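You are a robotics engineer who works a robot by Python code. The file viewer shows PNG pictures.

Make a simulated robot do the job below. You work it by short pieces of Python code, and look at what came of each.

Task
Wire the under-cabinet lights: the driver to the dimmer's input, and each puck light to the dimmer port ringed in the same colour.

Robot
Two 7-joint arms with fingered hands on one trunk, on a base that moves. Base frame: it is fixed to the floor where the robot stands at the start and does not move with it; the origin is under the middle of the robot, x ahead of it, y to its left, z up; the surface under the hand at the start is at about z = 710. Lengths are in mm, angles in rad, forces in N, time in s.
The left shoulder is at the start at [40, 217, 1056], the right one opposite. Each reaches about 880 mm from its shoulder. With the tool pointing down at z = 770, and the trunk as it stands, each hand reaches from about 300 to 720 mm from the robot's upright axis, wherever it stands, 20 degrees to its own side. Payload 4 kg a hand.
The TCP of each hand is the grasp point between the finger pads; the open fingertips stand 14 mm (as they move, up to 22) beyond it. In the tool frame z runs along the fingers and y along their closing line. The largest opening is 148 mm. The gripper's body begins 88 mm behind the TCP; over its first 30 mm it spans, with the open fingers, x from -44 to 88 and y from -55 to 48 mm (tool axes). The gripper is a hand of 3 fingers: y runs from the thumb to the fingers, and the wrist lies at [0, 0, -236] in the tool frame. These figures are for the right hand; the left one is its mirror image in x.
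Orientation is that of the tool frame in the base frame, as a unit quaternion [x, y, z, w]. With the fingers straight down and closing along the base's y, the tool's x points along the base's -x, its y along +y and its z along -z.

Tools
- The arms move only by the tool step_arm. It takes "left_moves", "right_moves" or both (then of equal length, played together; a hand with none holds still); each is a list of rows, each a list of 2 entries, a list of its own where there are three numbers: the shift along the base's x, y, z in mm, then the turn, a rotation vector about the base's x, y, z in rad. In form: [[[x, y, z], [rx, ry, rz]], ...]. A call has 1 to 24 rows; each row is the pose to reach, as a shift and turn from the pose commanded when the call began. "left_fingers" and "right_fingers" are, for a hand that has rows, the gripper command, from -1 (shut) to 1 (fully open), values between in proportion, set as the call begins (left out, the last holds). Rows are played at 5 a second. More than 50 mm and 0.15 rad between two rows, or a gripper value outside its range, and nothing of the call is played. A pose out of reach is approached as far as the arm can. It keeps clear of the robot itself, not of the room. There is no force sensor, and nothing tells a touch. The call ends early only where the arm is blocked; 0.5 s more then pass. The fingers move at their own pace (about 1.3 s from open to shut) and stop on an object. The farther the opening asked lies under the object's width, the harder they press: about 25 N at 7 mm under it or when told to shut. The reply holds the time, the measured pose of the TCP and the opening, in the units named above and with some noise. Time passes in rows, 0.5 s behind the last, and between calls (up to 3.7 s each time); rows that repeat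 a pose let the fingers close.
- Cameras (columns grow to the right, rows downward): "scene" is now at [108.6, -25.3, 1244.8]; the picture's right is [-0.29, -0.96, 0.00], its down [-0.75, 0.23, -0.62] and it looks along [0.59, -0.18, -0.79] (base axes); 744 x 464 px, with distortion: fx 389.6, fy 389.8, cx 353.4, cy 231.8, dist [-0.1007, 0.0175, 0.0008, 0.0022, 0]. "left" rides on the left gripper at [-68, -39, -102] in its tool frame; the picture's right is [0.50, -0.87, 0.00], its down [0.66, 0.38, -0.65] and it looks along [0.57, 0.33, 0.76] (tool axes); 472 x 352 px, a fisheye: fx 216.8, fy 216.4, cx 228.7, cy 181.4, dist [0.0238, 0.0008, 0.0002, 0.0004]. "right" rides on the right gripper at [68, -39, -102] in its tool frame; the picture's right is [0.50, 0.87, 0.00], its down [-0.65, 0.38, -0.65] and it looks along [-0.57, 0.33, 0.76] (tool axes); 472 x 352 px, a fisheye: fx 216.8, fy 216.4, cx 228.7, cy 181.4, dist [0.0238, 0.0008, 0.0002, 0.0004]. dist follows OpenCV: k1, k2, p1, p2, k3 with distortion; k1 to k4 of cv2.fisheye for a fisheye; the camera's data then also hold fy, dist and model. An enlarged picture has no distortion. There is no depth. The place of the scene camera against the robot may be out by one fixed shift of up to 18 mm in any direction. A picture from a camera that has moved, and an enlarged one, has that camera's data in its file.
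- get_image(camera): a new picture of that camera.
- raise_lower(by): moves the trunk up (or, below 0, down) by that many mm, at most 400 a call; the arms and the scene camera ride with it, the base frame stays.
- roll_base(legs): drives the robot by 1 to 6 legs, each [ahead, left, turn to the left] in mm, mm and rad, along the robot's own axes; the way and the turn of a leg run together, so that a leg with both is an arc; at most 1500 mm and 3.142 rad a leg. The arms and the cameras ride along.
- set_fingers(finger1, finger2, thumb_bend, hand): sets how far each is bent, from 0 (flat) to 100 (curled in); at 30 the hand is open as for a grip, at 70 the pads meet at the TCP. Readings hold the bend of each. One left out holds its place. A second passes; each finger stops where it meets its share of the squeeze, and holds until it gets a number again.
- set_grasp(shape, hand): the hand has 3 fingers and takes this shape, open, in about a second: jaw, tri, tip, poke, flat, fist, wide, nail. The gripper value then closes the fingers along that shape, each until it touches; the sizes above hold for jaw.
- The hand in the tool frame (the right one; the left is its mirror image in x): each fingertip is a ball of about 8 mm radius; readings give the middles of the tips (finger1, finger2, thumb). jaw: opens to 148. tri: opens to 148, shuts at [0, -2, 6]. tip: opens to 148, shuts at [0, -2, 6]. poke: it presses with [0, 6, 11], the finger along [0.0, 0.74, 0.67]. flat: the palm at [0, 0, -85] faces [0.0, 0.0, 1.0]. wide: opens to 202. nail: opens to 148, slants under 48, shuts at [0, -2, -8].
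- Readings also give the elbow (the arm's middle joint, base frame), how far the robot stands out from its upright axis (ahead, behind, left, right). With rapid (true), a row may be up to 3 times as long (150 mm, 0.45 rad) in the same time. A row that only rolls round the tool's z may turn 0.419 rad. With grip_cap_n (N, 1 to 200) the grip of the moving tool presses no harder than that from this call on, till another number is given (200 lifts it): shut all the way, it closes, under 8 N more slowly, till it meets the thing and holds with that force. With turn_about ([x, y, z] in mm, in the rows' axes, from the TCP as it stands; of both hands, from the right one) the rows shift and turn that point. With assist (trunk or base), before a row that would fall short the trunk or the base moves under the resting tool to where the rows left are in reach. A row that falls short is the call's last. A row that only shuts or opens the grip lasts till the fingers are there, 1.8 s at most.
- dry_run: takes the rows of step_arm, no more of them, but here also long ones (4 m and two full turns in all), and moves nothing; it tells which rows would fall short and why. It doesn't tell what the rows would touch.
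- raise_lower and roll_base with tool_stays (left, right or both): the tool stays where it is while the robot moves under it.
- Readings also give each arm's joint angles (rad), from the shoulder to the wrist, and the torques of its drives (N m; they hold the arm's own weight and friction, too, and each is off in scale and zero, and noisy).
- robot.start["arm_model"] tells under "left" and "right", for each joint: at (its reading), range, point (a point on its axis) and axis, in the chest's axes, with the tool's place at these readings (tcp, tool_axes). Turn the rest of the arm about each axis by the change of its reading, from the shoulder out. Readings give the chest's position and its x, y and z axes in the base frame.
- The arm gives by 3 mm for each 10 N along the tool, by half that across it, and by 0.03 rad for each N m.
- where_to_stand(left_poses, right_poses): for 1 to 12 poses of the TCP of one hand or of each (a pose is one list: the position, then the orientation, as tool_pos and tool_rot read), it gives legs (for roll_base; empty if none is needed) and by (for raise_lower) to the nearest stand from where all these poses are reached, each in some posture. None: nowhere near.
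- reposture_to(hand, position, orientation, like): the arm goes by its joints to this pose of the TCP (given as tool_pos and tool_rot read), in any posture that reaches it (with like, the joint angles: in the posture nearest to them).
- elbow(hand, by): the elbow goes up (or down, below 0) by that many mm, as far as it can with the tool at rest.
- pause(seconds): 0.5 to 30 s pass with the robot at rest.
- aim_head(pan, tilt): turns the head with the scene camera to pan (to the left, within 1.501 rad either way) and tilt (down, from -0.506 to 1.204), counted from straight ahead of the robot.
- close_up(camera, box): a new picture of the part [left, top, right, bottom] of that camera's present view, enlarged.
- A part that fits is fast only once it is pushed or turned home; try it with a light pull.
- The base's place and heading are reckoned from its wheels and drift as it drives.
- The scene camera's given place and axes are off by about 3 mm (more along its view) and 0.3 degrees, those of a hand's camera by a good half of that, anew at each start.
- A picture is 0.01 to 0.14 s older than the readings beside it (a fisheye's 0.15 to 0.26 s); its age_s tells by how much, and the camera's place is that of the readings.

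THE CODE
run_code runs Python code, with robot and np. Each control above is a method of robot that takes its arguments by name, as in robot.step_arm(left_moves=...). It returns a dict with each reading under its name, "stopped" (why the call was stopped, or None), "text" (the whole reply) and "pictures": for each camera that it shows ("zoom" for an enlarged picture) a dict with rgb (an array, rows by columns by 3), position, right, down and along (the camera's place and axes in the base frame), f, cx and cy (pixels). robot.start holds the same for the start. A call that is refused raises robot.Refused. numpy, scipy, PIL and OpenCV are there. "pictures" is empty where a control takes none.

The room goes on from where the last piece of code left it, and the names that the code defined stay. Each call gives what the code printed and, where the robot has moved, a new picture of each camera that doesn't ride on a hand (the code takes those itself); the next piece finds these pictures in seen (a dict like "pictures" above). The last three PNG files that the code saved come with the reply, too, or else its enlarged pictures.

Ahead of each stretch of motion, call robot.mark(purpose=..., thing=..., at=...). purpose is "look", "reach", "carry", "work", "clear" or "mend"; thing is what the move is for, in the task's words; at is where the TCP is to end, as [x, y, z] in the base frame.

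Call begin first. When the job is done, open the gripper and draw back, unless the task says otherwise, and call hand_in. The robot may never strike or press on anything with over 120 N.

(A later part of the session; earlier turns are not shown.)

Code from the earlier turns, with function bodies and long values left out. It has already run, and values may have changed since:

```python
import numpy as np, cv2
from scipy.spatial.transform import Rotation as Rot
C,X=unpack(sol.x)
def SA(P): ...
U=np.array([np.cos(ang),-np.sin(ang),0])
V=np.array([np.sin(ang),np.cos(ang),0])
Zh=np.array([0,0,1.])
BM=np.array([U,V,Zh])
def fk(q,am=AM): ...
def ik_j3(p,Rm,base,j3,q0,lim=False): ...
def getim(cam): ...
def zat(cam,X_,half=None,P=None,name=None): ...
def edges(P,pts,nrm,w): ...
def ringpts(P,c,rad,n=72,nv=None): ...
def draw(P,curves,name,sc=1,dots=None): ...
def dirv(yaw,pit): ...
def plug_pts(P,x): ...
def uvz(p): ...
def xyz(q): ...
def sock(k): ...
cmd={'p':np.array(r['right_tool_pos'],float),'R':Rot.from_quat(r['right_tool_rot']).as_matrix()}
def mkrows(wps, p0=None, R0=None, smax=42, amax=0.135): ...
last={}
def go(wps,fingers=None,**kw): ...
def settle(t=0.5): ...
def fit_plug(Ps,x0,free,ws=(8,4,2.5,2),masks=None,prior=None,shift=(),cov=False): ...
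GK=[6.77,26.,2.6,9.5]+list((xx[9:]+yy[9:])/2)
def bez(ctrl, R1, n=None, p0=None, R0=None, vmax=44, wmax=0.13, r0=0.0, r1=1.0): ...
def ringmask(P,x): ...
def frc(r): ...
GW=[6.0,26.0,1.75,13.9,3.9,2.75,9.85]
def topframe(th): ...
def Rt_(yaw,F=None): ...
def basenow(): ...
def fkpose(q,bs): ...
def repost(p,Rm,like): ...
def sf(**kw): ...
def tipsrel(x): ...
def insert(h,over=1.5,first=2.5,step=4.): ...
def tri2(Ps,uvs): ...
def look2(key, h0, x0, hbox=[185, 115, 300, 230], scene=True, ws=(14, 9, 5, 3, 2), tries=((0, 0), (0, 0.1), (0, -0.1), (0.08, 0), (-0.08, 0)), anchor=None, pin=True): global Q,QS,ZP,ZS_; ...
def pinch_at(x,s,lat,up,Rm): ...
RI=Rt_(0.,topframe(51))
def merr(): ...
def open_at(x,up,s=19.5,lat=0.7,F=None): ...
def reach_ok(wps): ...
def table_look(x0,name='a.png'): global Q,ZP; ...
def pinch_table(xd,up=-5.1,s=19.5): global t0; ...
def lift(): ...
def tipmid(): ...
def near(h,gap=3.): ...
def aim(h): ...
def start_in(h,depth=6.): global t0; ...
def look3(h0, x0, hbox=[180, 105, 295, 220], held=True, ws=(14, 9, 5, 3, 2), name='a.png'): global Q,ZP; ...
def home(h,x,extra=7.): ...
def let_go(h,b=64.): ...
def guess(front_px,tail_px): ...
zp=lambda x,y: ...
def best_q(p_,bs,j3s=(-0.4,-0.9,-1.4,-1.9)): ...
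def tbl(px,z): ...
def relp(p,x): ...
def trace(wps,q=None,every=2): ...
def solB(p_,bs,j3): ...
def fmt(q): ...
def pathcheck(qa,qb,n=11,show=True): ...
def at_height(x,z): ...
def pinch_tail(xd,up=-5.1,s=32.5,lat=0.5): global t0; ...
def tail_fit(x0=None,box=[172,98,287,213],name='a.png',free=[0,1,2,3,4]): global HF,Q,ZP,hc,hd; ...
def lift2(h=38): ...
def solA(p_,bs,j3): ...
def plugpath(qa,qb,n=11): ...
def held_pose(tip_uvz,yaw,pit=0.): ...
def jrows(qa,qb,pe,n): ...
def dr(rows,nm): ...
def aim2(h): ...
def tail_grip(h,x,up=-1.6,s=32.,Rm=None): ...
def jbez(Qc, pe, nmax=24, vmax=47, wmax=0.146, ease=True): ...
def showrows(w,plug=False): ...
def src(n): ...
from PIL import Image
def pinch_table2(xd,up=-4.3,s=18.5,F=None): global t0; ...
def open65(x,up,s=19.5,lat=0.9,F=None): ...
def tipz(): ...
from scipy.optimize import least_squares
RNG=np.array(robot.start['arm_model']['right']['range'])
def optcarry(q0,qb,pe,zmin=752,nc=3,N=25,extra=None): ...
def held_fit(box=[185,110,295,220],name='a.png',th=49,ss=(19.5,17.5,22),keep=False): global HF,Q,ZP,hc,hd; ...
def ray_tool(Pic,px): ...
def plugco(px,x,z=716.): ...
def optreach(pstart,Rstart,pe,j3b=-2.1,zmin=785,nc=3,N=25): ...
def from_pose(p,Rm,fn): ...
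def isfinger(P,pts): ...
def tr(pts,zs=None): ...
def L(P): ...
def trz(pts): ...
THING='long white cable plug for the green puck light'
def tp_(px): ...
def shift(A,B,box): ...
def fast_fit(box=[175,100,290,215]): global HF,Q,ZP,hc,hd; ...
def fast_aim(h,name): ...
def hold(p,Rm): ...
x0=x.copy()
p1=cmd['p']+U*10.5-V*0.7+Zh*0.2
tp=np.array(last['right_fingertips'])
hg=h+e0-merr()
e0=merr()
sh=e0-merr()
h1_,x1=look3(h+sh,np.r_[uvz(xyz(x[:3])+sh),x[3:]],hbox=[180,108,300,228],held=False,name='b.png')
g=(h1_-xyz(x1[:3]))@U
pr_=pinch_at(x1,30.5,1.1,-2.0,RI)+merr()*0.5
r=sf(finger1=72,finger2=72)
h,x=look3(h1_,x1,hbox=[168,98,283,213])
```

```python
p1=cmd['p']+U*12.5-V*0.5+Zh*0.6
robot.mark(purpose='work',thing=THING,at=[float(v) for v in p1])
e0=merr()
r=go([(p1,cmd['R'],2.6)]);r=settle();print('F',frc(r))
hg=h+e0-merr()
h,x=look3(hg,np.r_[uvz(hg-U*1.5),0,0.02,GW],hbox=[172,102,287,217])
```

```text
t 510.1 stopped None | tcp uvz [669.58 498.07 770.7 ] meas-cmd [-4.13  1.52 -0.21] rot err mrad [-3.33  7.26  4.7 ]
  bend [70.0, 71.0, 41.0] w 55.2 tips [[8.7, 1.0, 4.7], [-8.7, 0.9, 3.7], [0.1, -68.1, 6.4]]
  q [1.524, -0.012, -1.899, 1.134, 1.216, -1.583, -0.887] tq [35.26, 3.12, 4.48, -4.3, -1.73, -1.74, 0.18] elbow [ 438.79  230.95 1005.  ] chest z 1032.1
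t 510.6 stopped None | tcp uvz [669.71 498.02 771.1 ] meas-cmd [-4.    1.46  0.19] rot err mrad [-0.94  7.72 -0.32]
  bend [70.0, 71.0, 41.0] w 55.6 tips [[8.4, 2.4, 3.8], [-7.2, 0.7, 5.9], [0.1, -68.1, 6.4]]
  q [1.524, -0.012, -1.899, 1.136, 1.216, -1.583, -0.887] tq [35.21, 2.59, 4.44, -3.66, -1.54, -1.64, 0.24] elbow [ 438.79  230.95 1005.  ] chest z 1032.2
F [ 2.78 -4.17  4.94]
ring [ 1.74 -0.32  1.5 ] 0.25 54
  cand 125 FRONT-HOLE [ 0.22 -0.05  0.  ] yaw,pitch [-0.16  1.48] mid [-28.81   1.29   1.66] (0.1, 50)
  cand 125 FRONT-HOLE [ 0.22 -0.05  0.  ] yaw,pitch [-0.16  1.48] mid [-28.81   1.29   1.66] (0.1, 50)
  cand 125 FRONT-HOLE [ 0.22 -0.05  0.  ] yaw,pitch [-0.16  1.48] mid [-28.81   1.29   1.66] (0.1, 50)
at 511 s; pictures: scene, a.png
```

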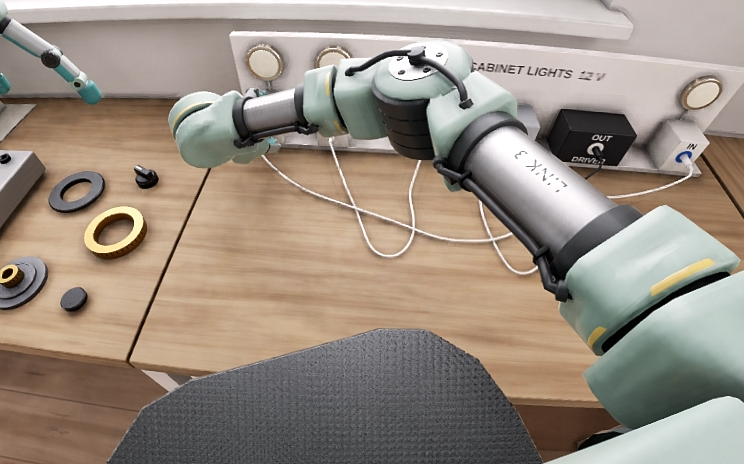

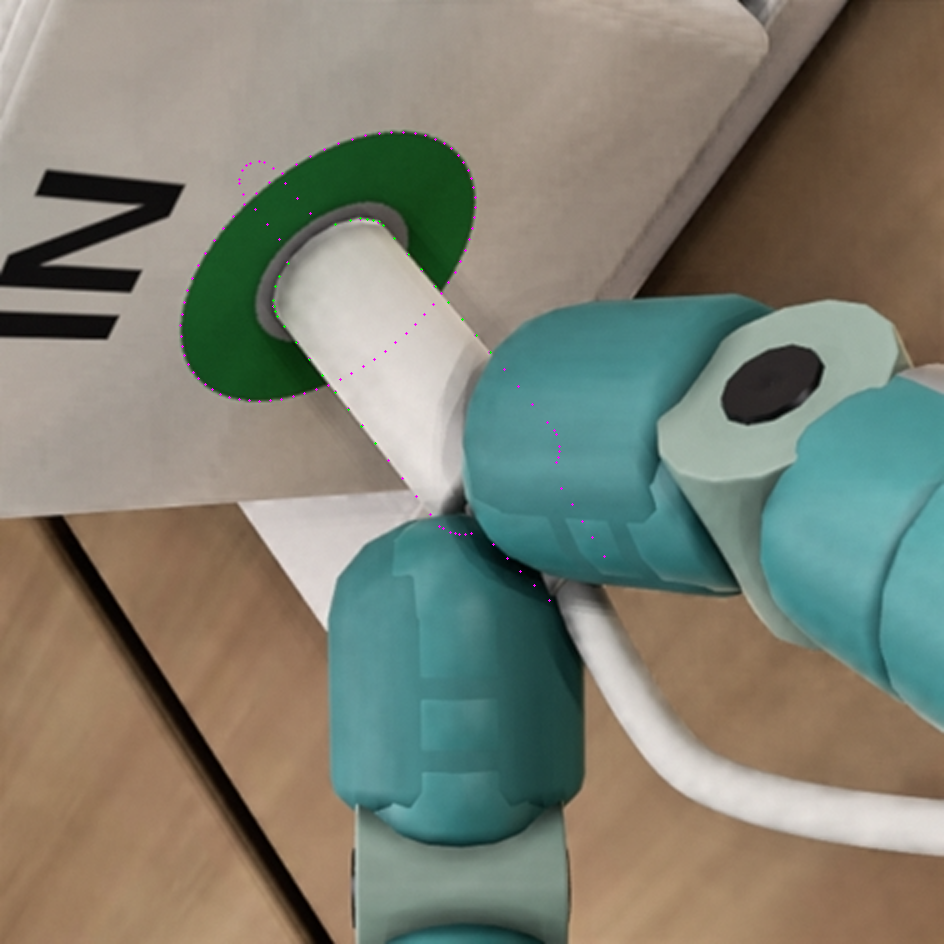

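```python
e0=merr()
r=go([(cmd['p']+U*3+Zh*0.4,cmd['R'],1.6)]);print('F',frc(r))
h,x=let_go(h+e0-merr(),b=63.)
```

```text
t 511.2 stopped None | tcp uvz [669.77 498.69 771.  ] meas-cmd [-6.94  2.13 -0.31] rot err mrad [-1.84  9.47  4.16]
  bend [70.0, 70.0, 41.0] w 56.5 tips [[9.4, 2.4, 5.1], [-8.2, 2.0, 4.5], [0.1, -68.1, 6.4]]
  q [1.525, -0.012, -1.899, 1.133, 1.216, -1.58, -0.894] tq [35.72, 2.86, 4.18, -5.04, -1.87, -1.65, 0.16] elbow [ 438.79  230.95 1005.  ] chest z 1032.6
F [ 6.15 -3.07  3.94]
t 512.6 stopped None | tcp uvz [676.36 496.49 769.9 ] meas-cmd [-0.35 -0.07 -1.41] rot err mrad [-2.54 -0.95 -3.51]
  bend [63.0, 63.0, 41.0] w 65.4 tips [[17.6, 9.9, 5.0], [-19.4, 10.1, 6.0], [0.1, -68.1, 6.4]]
  q [1.525, -0.01, -1.901, 1.121, 1.206, -1.573, -0.899] tq [30.43, -0.14, 5.45, -1.73, -0.44, -0.31, 0.02] elbow [ 443.36  230.84 1006.3 ] chest z 1031.9
ring [-1.28  0.72 -2.56] 0.07 56
  cand 157 FRONT-HOLE [-0.06 -0.15  0.2 ] yaw,pitch [0.06 0.74] mid [-25.5    0.75  -4.56] (0.17, 74)
  cand 157 FRONT-HOLE [-0.06 -0.15  0.2 ] yaw,pitch [0.06 0.74] mid [-25.5    0.75  -4.56] (0.17, 74)
  cand 157 FRONT-HOLE [-0.06 -0.15  0.2 ] yaw,pitch [0.06 0.74] mid [-25.5    0.75  -4.56] (0.17, 74)
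at 513 s; pictures: scene, a.png
```

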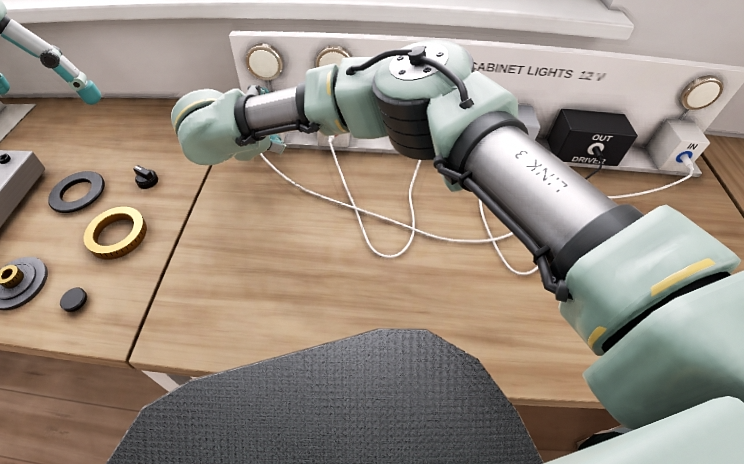

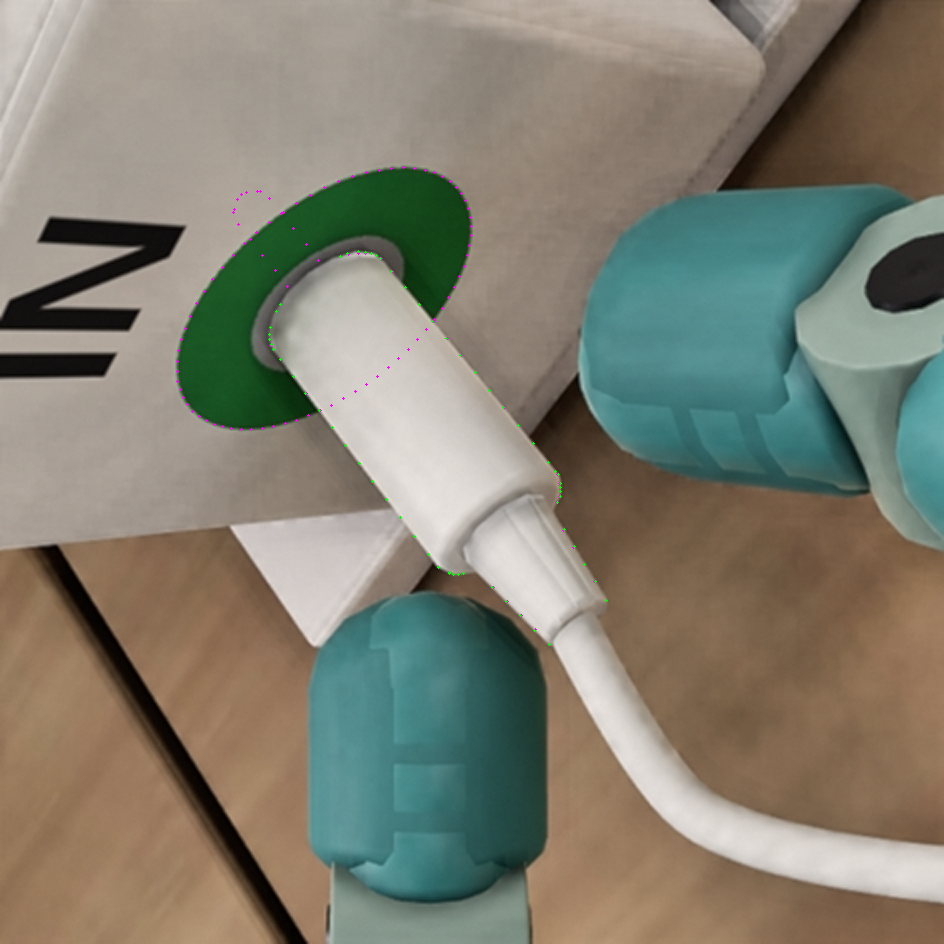

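```python
bs=basenow();cam=np.array(getim('scene')['position']);keys=['pg','pr','red','green','blue','in','drv','pb']
def segd(a,b,c,d):
    s=np.linspace(0,1,25)[:,None];A=a+(b-a)*s;B_=c+(d-c)*s;return np.min(np.linalg.norm(A[:,None]-B_[None],axis=2))
def occl(q):
    J=np.array(fk(q)[2])+[bs[0],bs[1],bs[3]];p,Rm=fkpose(q,bs);pts=[J[1],J[3],J[5],p]
    return [round(min(segd(a,b,cam,sock(k)-U*15) for a,b in zip(pts,pts[1:]))) for k in keys],uvz(J[3]).round()
for tcp in ((420,100,860),(400,0,860),(380,-60,880),(430,200,850),(400,100,840),(380,150,860)):
    for yaw in (0.,0.4):
        Rm=Rot.from_rotvec([0,0,yaw]).as_matrix()@Rt_(0,topframe(35))
        for j3 in (-1.0,-1.4):
            q=solA((xyz(tcp),Rm),bs,j3)
            if q is not None: print(tcp,yaw,j3,q,*occl(q))
```

```text
at 513 s; pictures: none, as the robot has not moved
```

```python
qn=np.array(last['right_joint angles']);tpo=np.array([[71,41,6],[-71,41,6],[0,-82,6]],float)
def od(q):
    J=np.array(fk(q)[2])+[bs[0],bs[1],bs[3]];p,Rm=fkpose(q,bs);pts=[J[1],J[3],J[5],p]
    s=np.linspace(0,1,10)[:,None];A=np.vstack([a+(b-a)*s for a,b in zip(pts,pts[1:])]+[p+tpo@Rm.T]);out=[]
    for k in keys:
        d=sock(k)-U*15-cam;d/=np.linalg.norm(d);e=A-cam;t=np.maximum(e@d,0);out.append(np.linalg.norm(e-t[:,None]*d,axis=1).min())
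    return np.array(out),J,p,Rm
def f(q):
    o,J,p,Rm=od(q);T=np.array([uvz(k) for k in p+tpo@Rm.T]);w_=uvz(J[5])
    return np.r_[(q-qn)*[1,1,1,1,.7,.7,.7],np.maximum(90-o,0)/5,np.maximum(800-T[:,2],0)/5,np.maximum(T[:,0]-600,0)/5,max(400-np.linalg.norm(J[5][:2]-bs[:2]),0)/5,max(420-np.linalg.norm(p[:2]-bs[:2]),0)/5,max(820-J[3][2],0)/5,np.maximum(RNG[:,0]+.2-q,0)*20,np.maximum(q-RNG[:,1]+.2,0)*20,(Rm[2,2]+0.8)*2]
sols=[]
for g in ([1.2,.9,-1.4,1.9,1.,-1.7,-.9],[1.,1.2,-1.5,1.8,1.,-1.5,-.9],[.9,.6,-1.2,1.8,1.,-1.8,-.9],[1.4,1.4,-1.9,1.9,1.2,-1.5,-.9]):
    so=least_squares(f,g,max_nfev=60);o,J,p,Rm=od(so.x);sols.append((so.cost,so.x))
    print(round(so.cost,2),so.x,o.round(),'tcp',uvz(p).round(),'wrist',uvz(J[5]).round(),'elbow',uvz(J[3]).round(),'dir',(Rm[:,2]@BM.T).round(2))
print(uvz([bs[0],bs[1],0]),uvz(cam))
```

```text
113.05 [ 1.16  0.4  -0.16  2.41  1.19 -2.62 -1.57] [235. 208. 147. 118.  86.  50.  34.  78.] tcp [ 598.  175. 1178.] wrist [ 367.  135. 1177.] elbow [466.  63. 926.] dir [0.98 0.18 0.  ]
6.75 [-0.21  1.35  0.59  2.33  1.46 -2.46 -0.92] [271. 260. 237. 228. 220. 207. 108.  89.] tcp [ 567. -186.  972.] wrist [ 407.  -53. 1083.] elbow [ 260. -260.  966.] dir [ 0.69 -0.55 -0.47]
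1.71 [ 1.07  0.1  -1.35  1.75  0.74 -0.74 -2.38] [ 91.  90.  90.  89.  94. 103. 117. 127.] tcp [354. 671. 841.] wrist [353. 449. 914.] elbow [420. 183. 863.] dir [ 0.    0.95 -0.31]
3.16 [ 1.23  1.47 -0.37  2.15  2.14 -1.85 -0.66] [271. 260. 219. 190. 161. 132.  90. 114.] tcp [ 548.   24. 1094.] wrist [ 387.  -65. 1238.] elbow [ 299. -247. 1044.] dir [ 0.69  0.39 -0.61]
[  1.84 257.77   0.  ] [ 107.29  272.63 1222.  ]
at 513 s; pictures: none, as the robot has not moved
```

```python
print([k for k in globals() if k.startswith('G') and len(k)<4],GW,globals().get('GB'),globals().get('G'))
def check(k,G,name,half=32,rad=14.55):
    Z=zat('scene',sock(k)-U*10-C['s'][0],half=half);Q_=SA(Z);best=None
    for dv in (0,-2,2,-4,4):
        for dz in (0,-2,2):
            x0=np.r_[uvz(sock(k)+dv*V+dz*Zh),0,0,G];mk=ringmask(Q_,x0)
            p0=sock(k)+dv*V+dz*Zh
            def res(y,w):
                c=p0+y[0]*V+y[1]*Zh;p,nr=ringpts(Q_,c,rad);return p,nr
            y=np.zeros(2)
            for w_ in (12,6,3,3):
                p,nr=res(y,w_);e,g=edges(Q_,p,nr,w_);ok=(g>8)&mk(p)
                so=least_squares(lambda y:((res(y,0)[0]-e)*nr).sum(1)[ok],y,loss='cauchy',f_scale=.5 if w_<5 else 2);y=so.x
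            n=int((abs(so.fun)<.6).sum())
            if best is None or n>best[1]: best=(p0+y[0]*V+y[1]*Zh,n)
        if best[1]>45: break
    h=best[0];out=[]
    def pr(y):
        e=((xyz(y[:3])+dirv(*y[3:5])*((h-xyz(y[:3]))@U+1)/np.cos(y[4])-h)@BM.T)[1:];return np.tile(e*1.5,5)
    for g in (0,2,4):
        for dy,dp in ((0,0),(.08,0),(-.08,0),(0,.08)):
            try: x,e,n=fit_plug([Q_],np.r_[uvz(h-U*g),dy,dp,G],[0,1,2,3,4],ws=(12,7,4,2),prior=pr)
            except Exception: continue
            out.append((n/(e+.3),x,e,n))
    out.sort(key=lambda a:-a[0]);_,x,e,n=out[0]
    print(k,'ring',uvz(h),best[1],'gap',round(float((h-xyz(x[:3]))@U),2),'yaw,pitch',np.degrees(x[3:5]),e,n,'| others',[round(float((h-xyz(a[1][:3]))@U),1) for a in out[1:4]])
    draw(Z,[plug_pts(Q_,x),ringpts(Q_,h,14.6)[0]],name,1);return Z
Zp=check('pb',GW,'a.png');Image.fromarray(Zp['rgb']).save('b.png')
Zd=zat('scene',sock('drv')-U*10-C['s'][0],half=32);Image.fromarray(Zd['rgb']).save('c.png')
```

```text
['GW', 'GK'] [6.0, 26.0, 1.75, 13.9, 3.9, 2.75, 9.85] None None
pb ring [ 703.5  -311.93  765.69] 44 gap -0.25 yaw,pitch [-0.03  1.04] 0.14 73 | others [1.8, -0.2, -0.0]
at 513 s; pictures: a.png, b.png, c.png
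```

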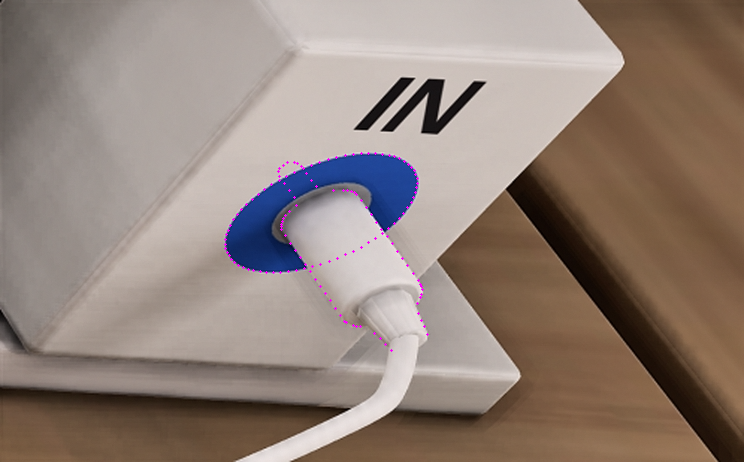

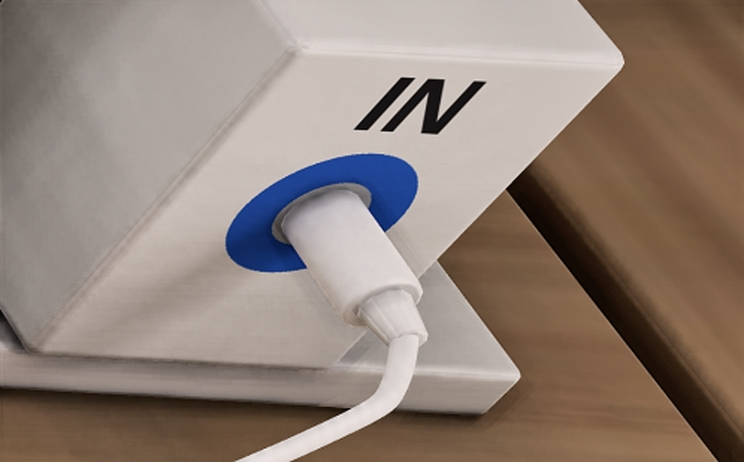

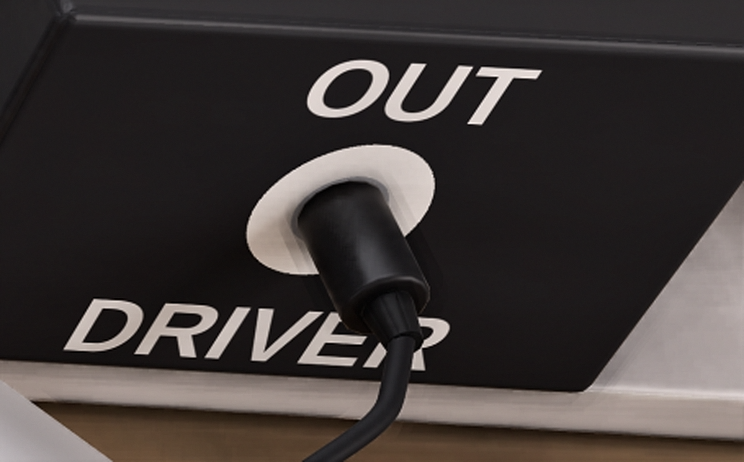

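```python
def f(q):
    o,J,p,Rm=od(q);T=np.array([uvz(k) for k in p+tpo@Rm.T]);P_=uvz(p)
    return np.r_[(q-qn)*[1,1,1,1,.7,.7,.7],np.maximum(85-o[:6],0)/5,np.maximum(810-T[:,2],0)/5,np.maximum(T[:,0]-580,0)/5,max(400-np.linalg.norm(J[5][:2]-bs[:2]),0)/5,max(430-np.linalg.norm(p[:2]-bs[:2]),0)/5,max(900-J[3][2],0)/5,np.maximum(RNG[:,0]+.25-q,0)*20,np.maximum(q-RNG[:,1]+.25,0)*20,(Rm[2,2]+0.8)*3,max(P_[1]-120,0)/30,max(P_[2]-950,0)/30]
sols=[]
for g in ([1.4,1.4,-1.9,1.9,1.2,-1.5,-.9],[1.6,1.3,-2.2,2.0,.8,-1.2,-.9],[1.2,1.2,-1.6,2.0,1.,-1.5,-.9]):
    so=least_squares(f,g,max_nfev=60);o,J,p,Rm=od(so.x);sols.append((so.cost,so.x))
    print(round(so.cost,2),so.x,o.round(),'tcp',uvz(p).round(),'wrist',uvz(J[5]).round(),'elbow',uvz(J[3]).round(),'dir',(Rm[:,2]@BM.T).round(2))
qe=min(sols,key=lambda a:a[0])[1];pe=fkpose(qe,bs)
p1=cmd['p']+Zh*10-U*2;p2=cmd['p']+Zh*32-U*12;p3=cmd['p']+Zh*62-U*42
q0,c=ik_j3(p3,cmd['R'],bs,qn[2],qn)
w1=[(p1,cmd['R']),(p2,cmd['R']),(p3,cmd['R'],49)]
w2=from_pose(p3,cmd['R'],lambda:jbez([q0,qe],pe))
print(len(w2))
for p,Rm,*_ in w1+w2: print([uvz(p+Rm@k).round().astype(int).tolist() for k in tpo])
dr(mkrows(w1+w2,amax=.149),'w')
```

```text
1.83 [ 1.81  1.26 -1.79  1.89  2.58 -2.17 -0.82] [271. 260. 152. 120.  96.  85.  15.  98.] tcp [484.   6. 830.] wrist [ 543.   24. 1058.] elbow [ 368. -194. 1060.] dir [-0.25 -0.06 -0.97]
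1.87 [ 1.72  1.54 -1.69  1.86  1.99 -2.43 -0.59] [271. 260. 237. 228. 220. 210.  95.  37.] tcp [ 539. -230.  851.] wrist [ 520.  -96. 1046.] elbow [ 289. -252. 1036.] dir [ 0.09 -0.56 -0.83]
2.01 [ 1.84  1.31 -1.8   2.21  2.22 -2.11 -0.59] [271. 260. 154. 121.  96.  85.   8.  75.] tcp [489.   4. 830.] wrist [ 466.   49. 1061.] elbow [ 354. -207. 1060.] dir [ 0.1  -0.18 -0.98]
14
[[654, 426, 746], [654, 568, 746], [731, 497, 841]]
[[644, 426, 768], [644, 568, 768], [721, 497, 863]]
[[614, 426, 798], [614, 568, 798], [691, 497, 893]]
[[616, 412, 797], [619, 554, 796], [697, 482, 891]]
[[620, 378, 796], [631, 519, 792], [710, 444, 884]]
[[622, 334, 795], [643, 474, 788], [722, 395, 875]]
[[619, 289, 795], [649, 428, 785], [729, 344, 867]]
[[612, 246, 797], [650, 382, 783], [731, 293, 859]]
[[601, 203, 799], [646, 337, 782], [727, 243, 851]]
[[585, 161, 803], [637, 292, 782], [717, 192, 843]]
[[565, 122, 808], [622, 250, 784], [702, 145, 836]]
[[542, 87, 813], [603, 212, 787], [682, 102, 830]]
[[515, 53, 820], [580, 176, 792], [657, 61, 824]]
[[484, 21, 827], [552, 143, 799], [626, 23, 818]]
[[452, -6, 835], [521, 114, 807], [592, -9, 814]]
[[424, -26, 842], [495, 94, 815], [562, -31, 811]]
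[[412, -33, 845], [484, 87, 819], [550, -38, 810]]
w 17 every row is in reach
at 513 s; pictures: scene
```

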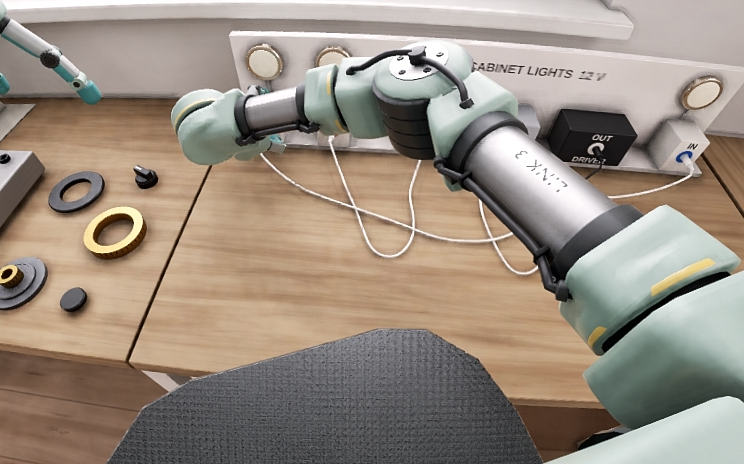

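```python
qe=sols[2][1];pe=fkpose(qe,bs);pe=(pe[0]+Zh*35-V*15,pe[1])
w2=bez([xyz([520,440,880]),xyz([480,200,880]),pe[0]],pe[1],p0=p3,R0=cmd['R'],vmax=46,wmax=0.13,r0=0.05)
T=np.array([[uvz(p+Rm@k) for k in tpo] for p,Rm,*_ in w2]);print(len(w2));print(T.round().astype(int).tolist())
t=robot.dry_run(right_moves=mkrows(w1+w2,amax=.149))['text'].split('\n')[0];print(t);assert 'every row' in t
assert T[...,2].min()>795 and np.all((T[...,0]<640)|(T[...,2]>860))
robot.mark(purpose='clear',thing=THING,at=[float(v) for v in pe[0]])
r=go(w1)
r=go(w2,fingers=1.0,amax=.149);r=settle()
S=getim('scene');Image.fromarray(S['rgb']).resize((1488,928),Image.LANCZOS).save('s.png')
```

```text
14
[[[602, 419, 802], [601, 561, 802], [679, 490, 898]], [[572, 398, 813], [576, 540, 814], [654, 467, 906]], [[539, 365, 824], [550, 506, 825], [630, 428, 913]], [[512, 327, 832], [530, 468, 834], [611, 384, 915]], [[489, 287, 838], [515, 426, 840], [597, 338, 916]], [[471, 246, 843], [504, 384, 845], [586, 290, 914]], [[456, 204, 847], [497, 340, 848], [577, 241, 911]], [[444, 161, 850], [492, 295, 849], [570, 192, 907]], [[434, 119, 852], [489, 250, 850], [565, 143, 902]], [[427, 77, 854], [488, 205, 850], [561, 93, 896]], [[421, 35, 856], [488, 159, 849], [559, 43, 889]], [[418, -8, 858], [491, 114, 847], [557, -7, 882]], [[416, -38, 858], [493, 80, 846], [557, -43, 877]], [[416, -50, 859], [495, 68, 845], [557, -56, 875]]]
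every row is in reach
t 513.9 stopped None | tcp uvz [633.76 495.76 833.1 ] meas-cmd [-0.95 -0.79 -0.21] rot err mrad [-0.22 -2.42  1.91]
  bend [63.0, 63.0, 41.0] w 65.4 tips [[17.6, 9.9, 5.0], [-17.6, 10.1, 5.9], [0.1, -68.1, 6.4]]
  q [1.644, 0.021, -1.854, 1.353, 1.377, -1.803, -0.738] tq [30.7, -0.07, 5.74, -1.1, -0.4, -0.64, 0.19] elbow [ 445.03  221.6  1051.3 ] chest z 1031.8
t 517.9 stopped None | tcp uvz [488.67 -14.87 866.  ] meas-cmd [ 0.07 -3.4   0.75] rot err mrad [ 0.28 -2.5   4.57]
  bend [30.0, 30.0, 30.0] w 148.0 tips [[70.8, 40.7, 6.7], [-71.0, 41.3, 6.0], [-0.5, -81.8, 6.0]]
  q [2.157, 1.339, -2.016, 2.199, 2.325, -2.145, -0.627] tq [14.08, -5.3, 6.08, -1.49, -0.08, -0.18, 0.09] elbow [ 334.04 -222.32 1084.3 ] chest z 1034.6
t 518.4 stopped None | tcp uvz [489.06 -14.49 866.2 ] meas-cmd [ 0.46 -3.03  0.95] rot err mrad [ 0.28 -2.5   4.57]
  bend [30.0, 30.0, 30.0] w 148.0 tips [[70.8, 40.7, 6.7], [-71.0, 41.3, 6.0], [-0.5, -81.8, 6.0]]
  q [2.157, 1.337, -2.016, 2.197, 2.325, -2.145, -0.628] tq [12.95, -4.91, 5.38, -0.98, -0.18, -0.19, 0.2] elbow [ 338.51 -220.31 1089.1 ] chest z 1034.6
at 518 s; pictures: scene, s.png
```

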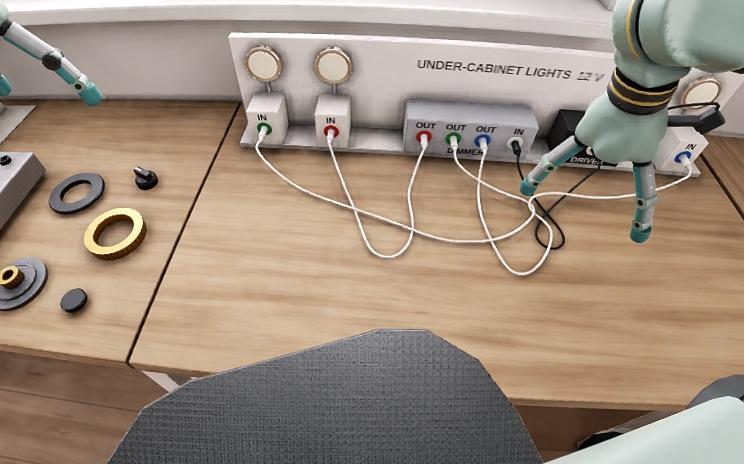

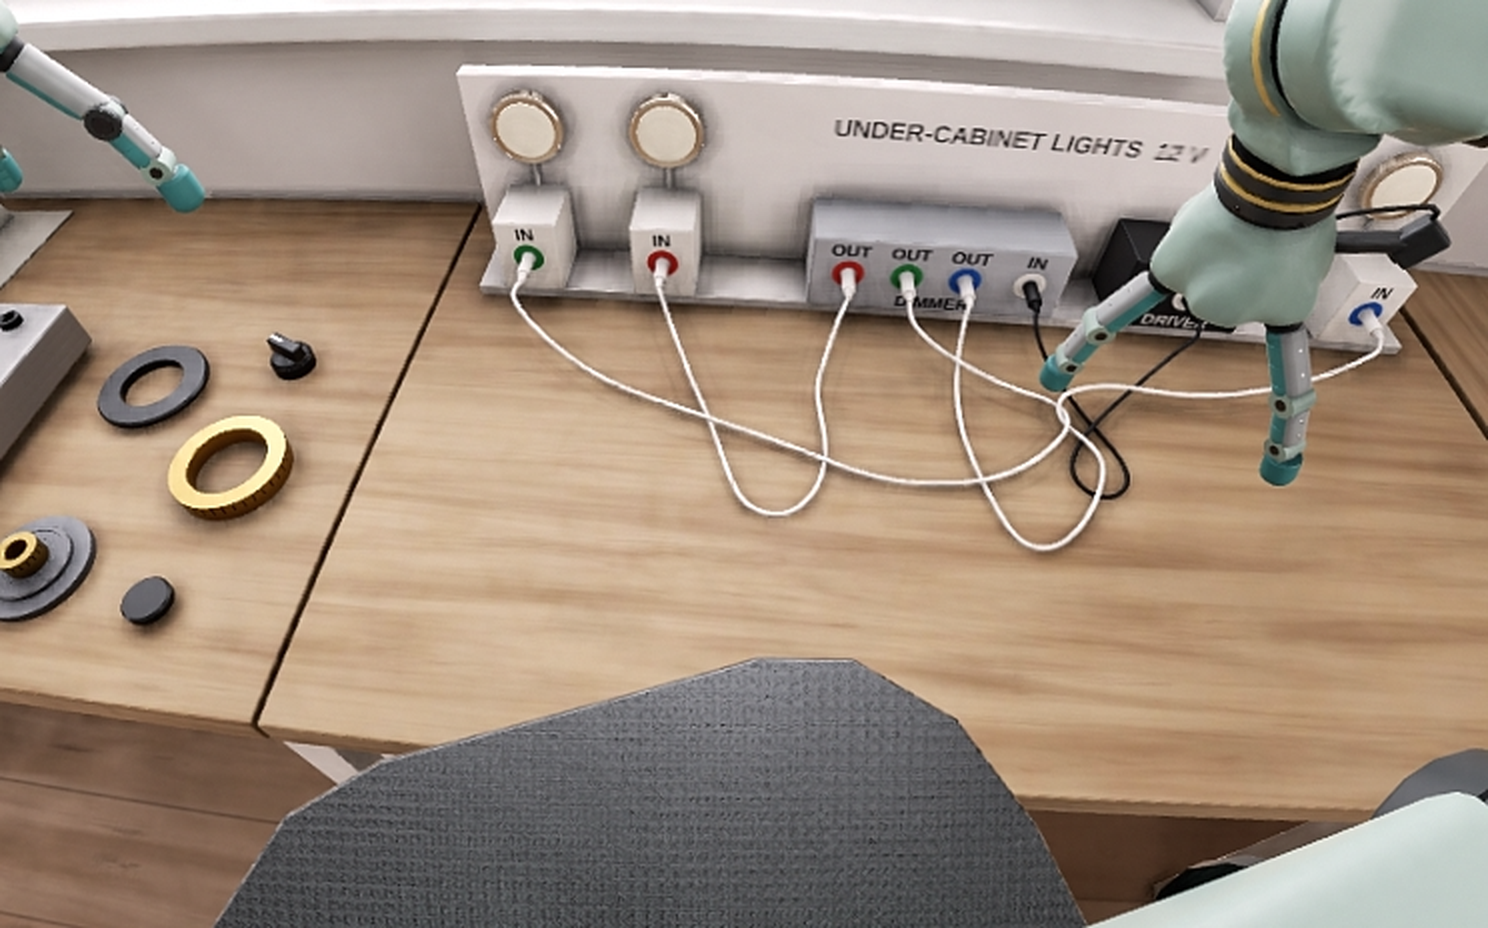

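```python
ims=[]
for k in ['pg','pr','red','green','blue','in']:
    Zk=check(k,GK if k=='in' else GW,'t.png');im=Zk['rgb'];ims.append(im[:, 140:604])
M=np.vstack([np.hstack(ims[:3]),np.hstack(ims[3:])]);Image.fromarray(M).save('a.png')
Z=robot.close_up(camera='scene',box=[430,120,710,295])['pictures']['zoom'];Image.fromarray(Z['rgb']).resize((1488,928),Image.LANCZOS).save('b.png')
Z=robot.close_up(camera='scene',box=[495,175,585,235])['pictures']['zoom'];Image.fromarray(Z['rgb']).save('c.png')
```

```text
pg ring [703.5  498.64 765.57] 42 gap -0.27 yaw,pitch [-0.33  1.78] 0.23 69 | others [-0.3, -0.3, -0.3]
pr ring [703.5  368.66 765.64] 44 gap 3.46 yaw,pitch [ 1.31 -6.32] 0.23 73 | others [-0.2, -0.0, -0.2]
red ring [703.5  193.44 765.69] 60 gap -0.29 yaw,pitch [-0.03  0.85] 0.12 66 | others [-0.3, -0.2, -0.3]
green ring [703.5  138.24 765.65] 55 gap -0.35 yaw,pitch [0.47 1.01] 0.17 68 | others [-0.3, -0.3, -0.3]
blue ring [703.5   83.37 765.71] 40 gap -0.31 yaw,pitch [0.33 1.02] 0.19 68 | others [-0.3, -0.3, -0.3]
in ring [703.5   22.2  765.72] 55 gap 0.85 yaw,pitch [ 0.38 -0.11] 0.35 76 | others [0.8, 0.8, 0.8]
at 518 s; pictures: a.png, b.png, c.png
```

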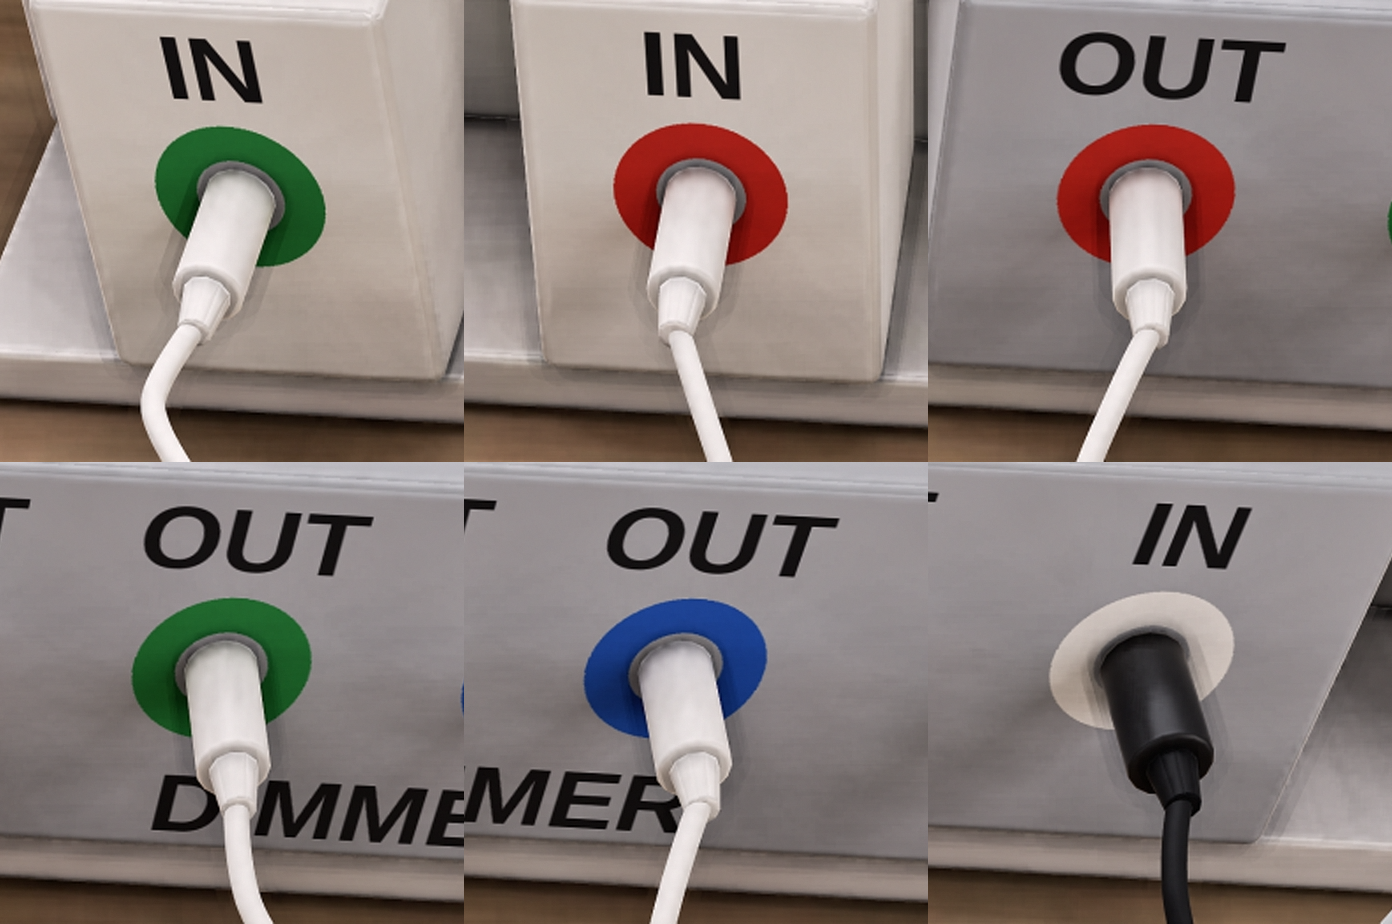

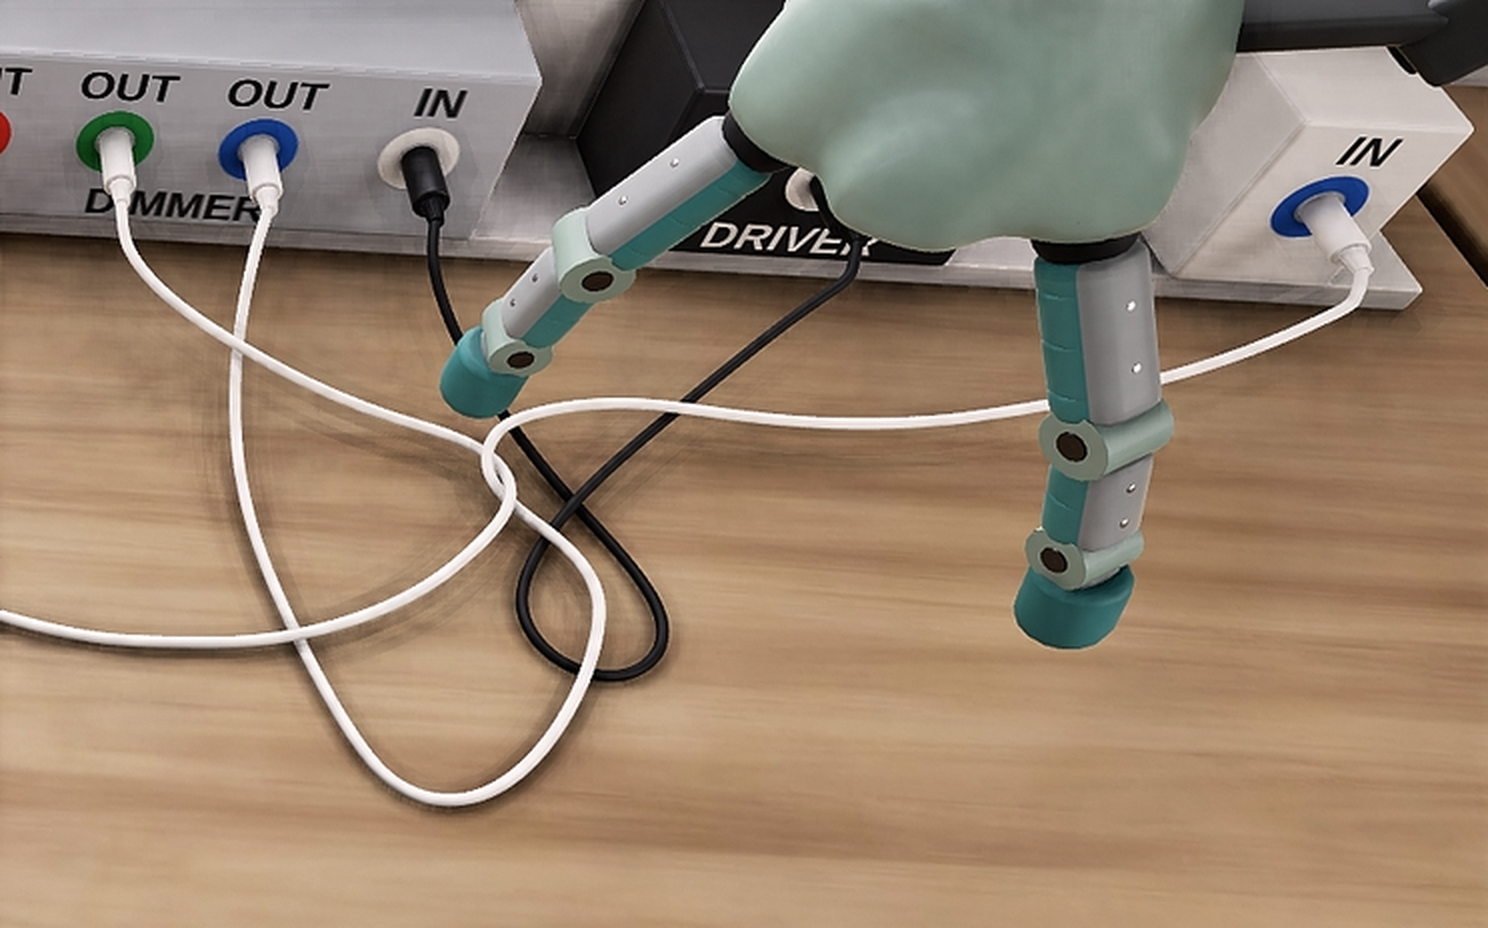

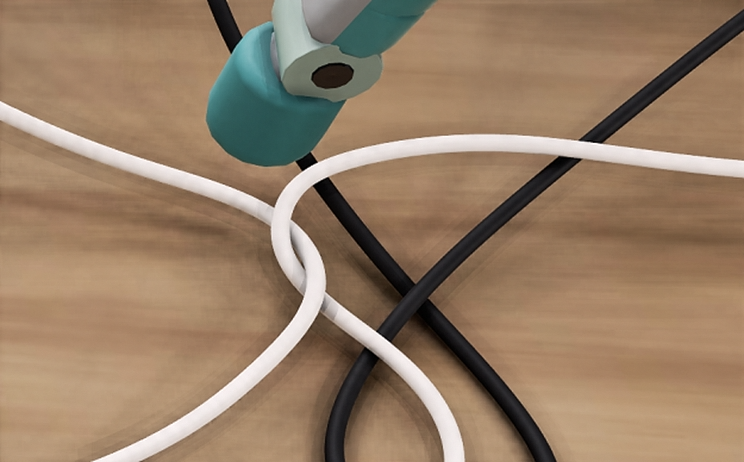

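```python
try:
    print(check('pr',GW,'a.png'))
except Exception as e:
    print('err',e)
r=robot.get_image(camera='scene')
from PIL import Image
im=Image.fromarray(r['pictures']['scene']['rgb'])
im.resize((im.width*2,im.height*2),Image.LANCZOS).save('final.png')
print(r['text'][:1500])
```

```text
pr ring [703.5  368.68 765.64] 44 gap -0.23 yaw,pitch [-0.11  1.15] 0.15 65 | others [-0.2, -0.2, 0.0]
{'position': array([ 197.5,  211.8, 1224.3]), 'right': array([-0.3 , -0.96,  0.  ]), 'down': array([-0.75,  0.23, -0.62]), 'along': array([ 0.59, -0.18, -0.79]), 'f': 4376.5, 'cx': 627.7, 'cy': 1328.1, 'age_s': 0.111, 'rgb': array([[[121, 111, 105],
        [124, 113, 107],
        [125, 115, 109],
        ...,
        [144, 136, 130],
        [146, 138, 131],
        [146, 139, 131]],

       [[123, 111, 107],
        [123, 112, 106],
        [126, 115, 109],
        ...,
        [146, 139, 131],
        [148, 140, 133],
        [147, 139, 132]],

       [[126, 114, 110],
        [124, 113, 108],
        [126, 115, 109],
        ...,
        [150, 143, 134],
        [150, 142, 134],
        [151, 142, 135]],

       ...,

       [[151, 120,  92],
        [149, 117,  91],
        [149, 117,  92],
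        ...,
        [114,  88,  67],
        [118,  92,  70],
        [117,  92,  69]],

       [[154, 122,  94],
        [152, 121,  94],
        [150, 118,  92],
        ...,
        [117,  92,  70],
        [120,  93,  72],
        [123,  95,  73]],

       [[155, 123,  96],
        [155, 124,  96],
        [154, 122,  95],
        ...,
        [120,  94,  72],
        [123,  95,  74],
        [127,  98,  77]]], shape=(462, 744, 3), dtype=uint8)}
taken
at 518 s; pictures: a.png, final.png
```

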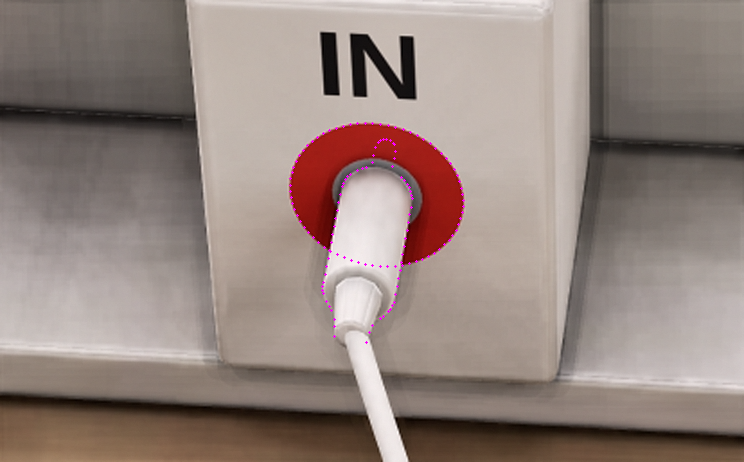

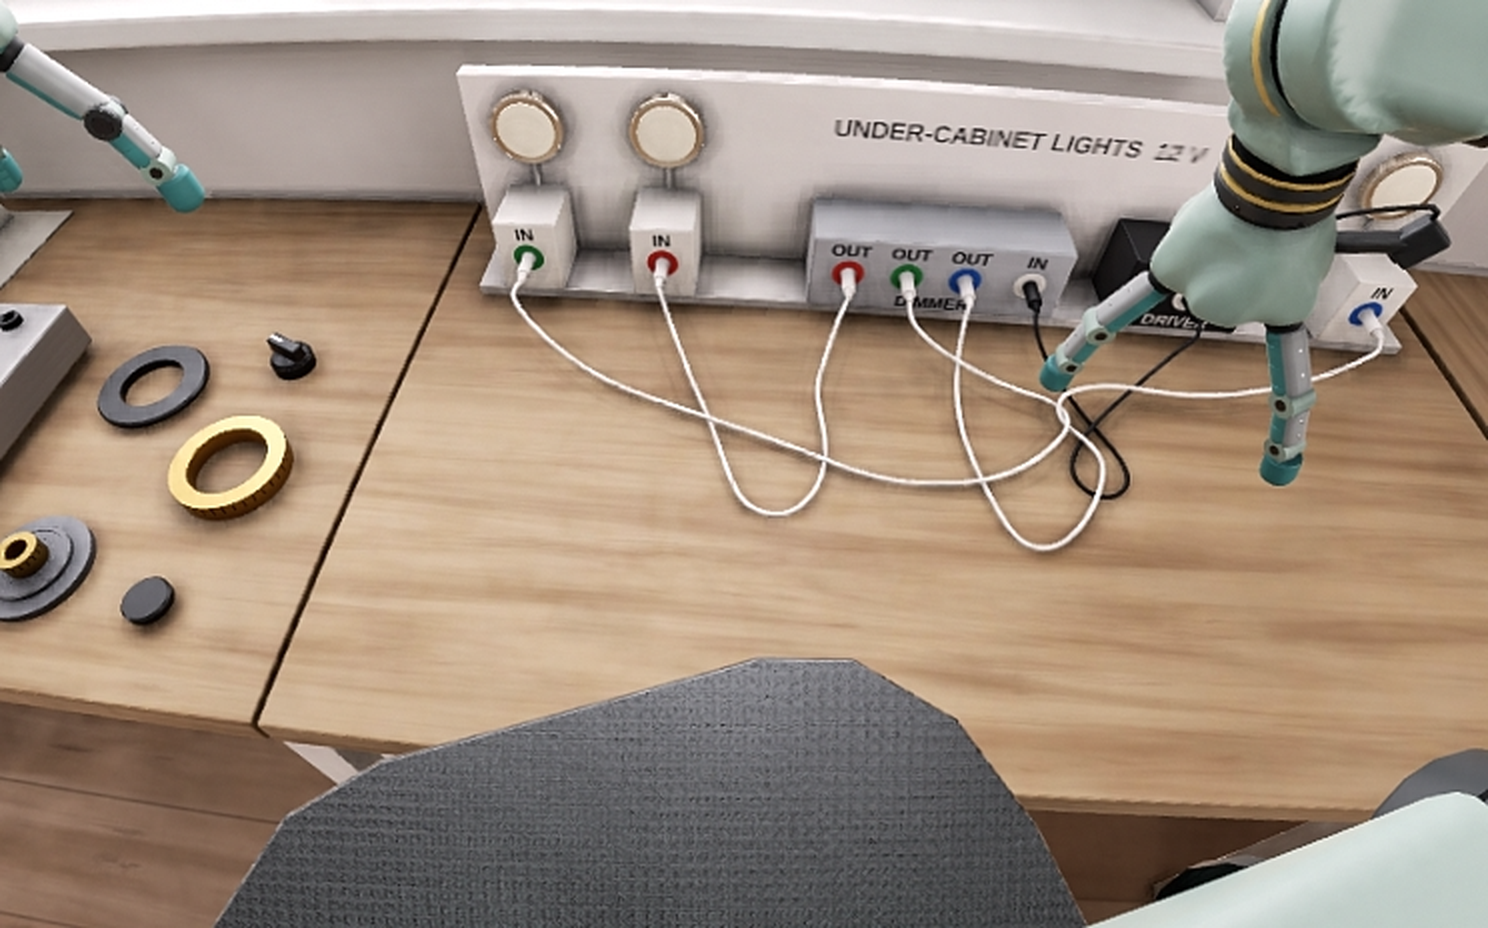

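Request:
hand_in()

```text
Handed in.
```

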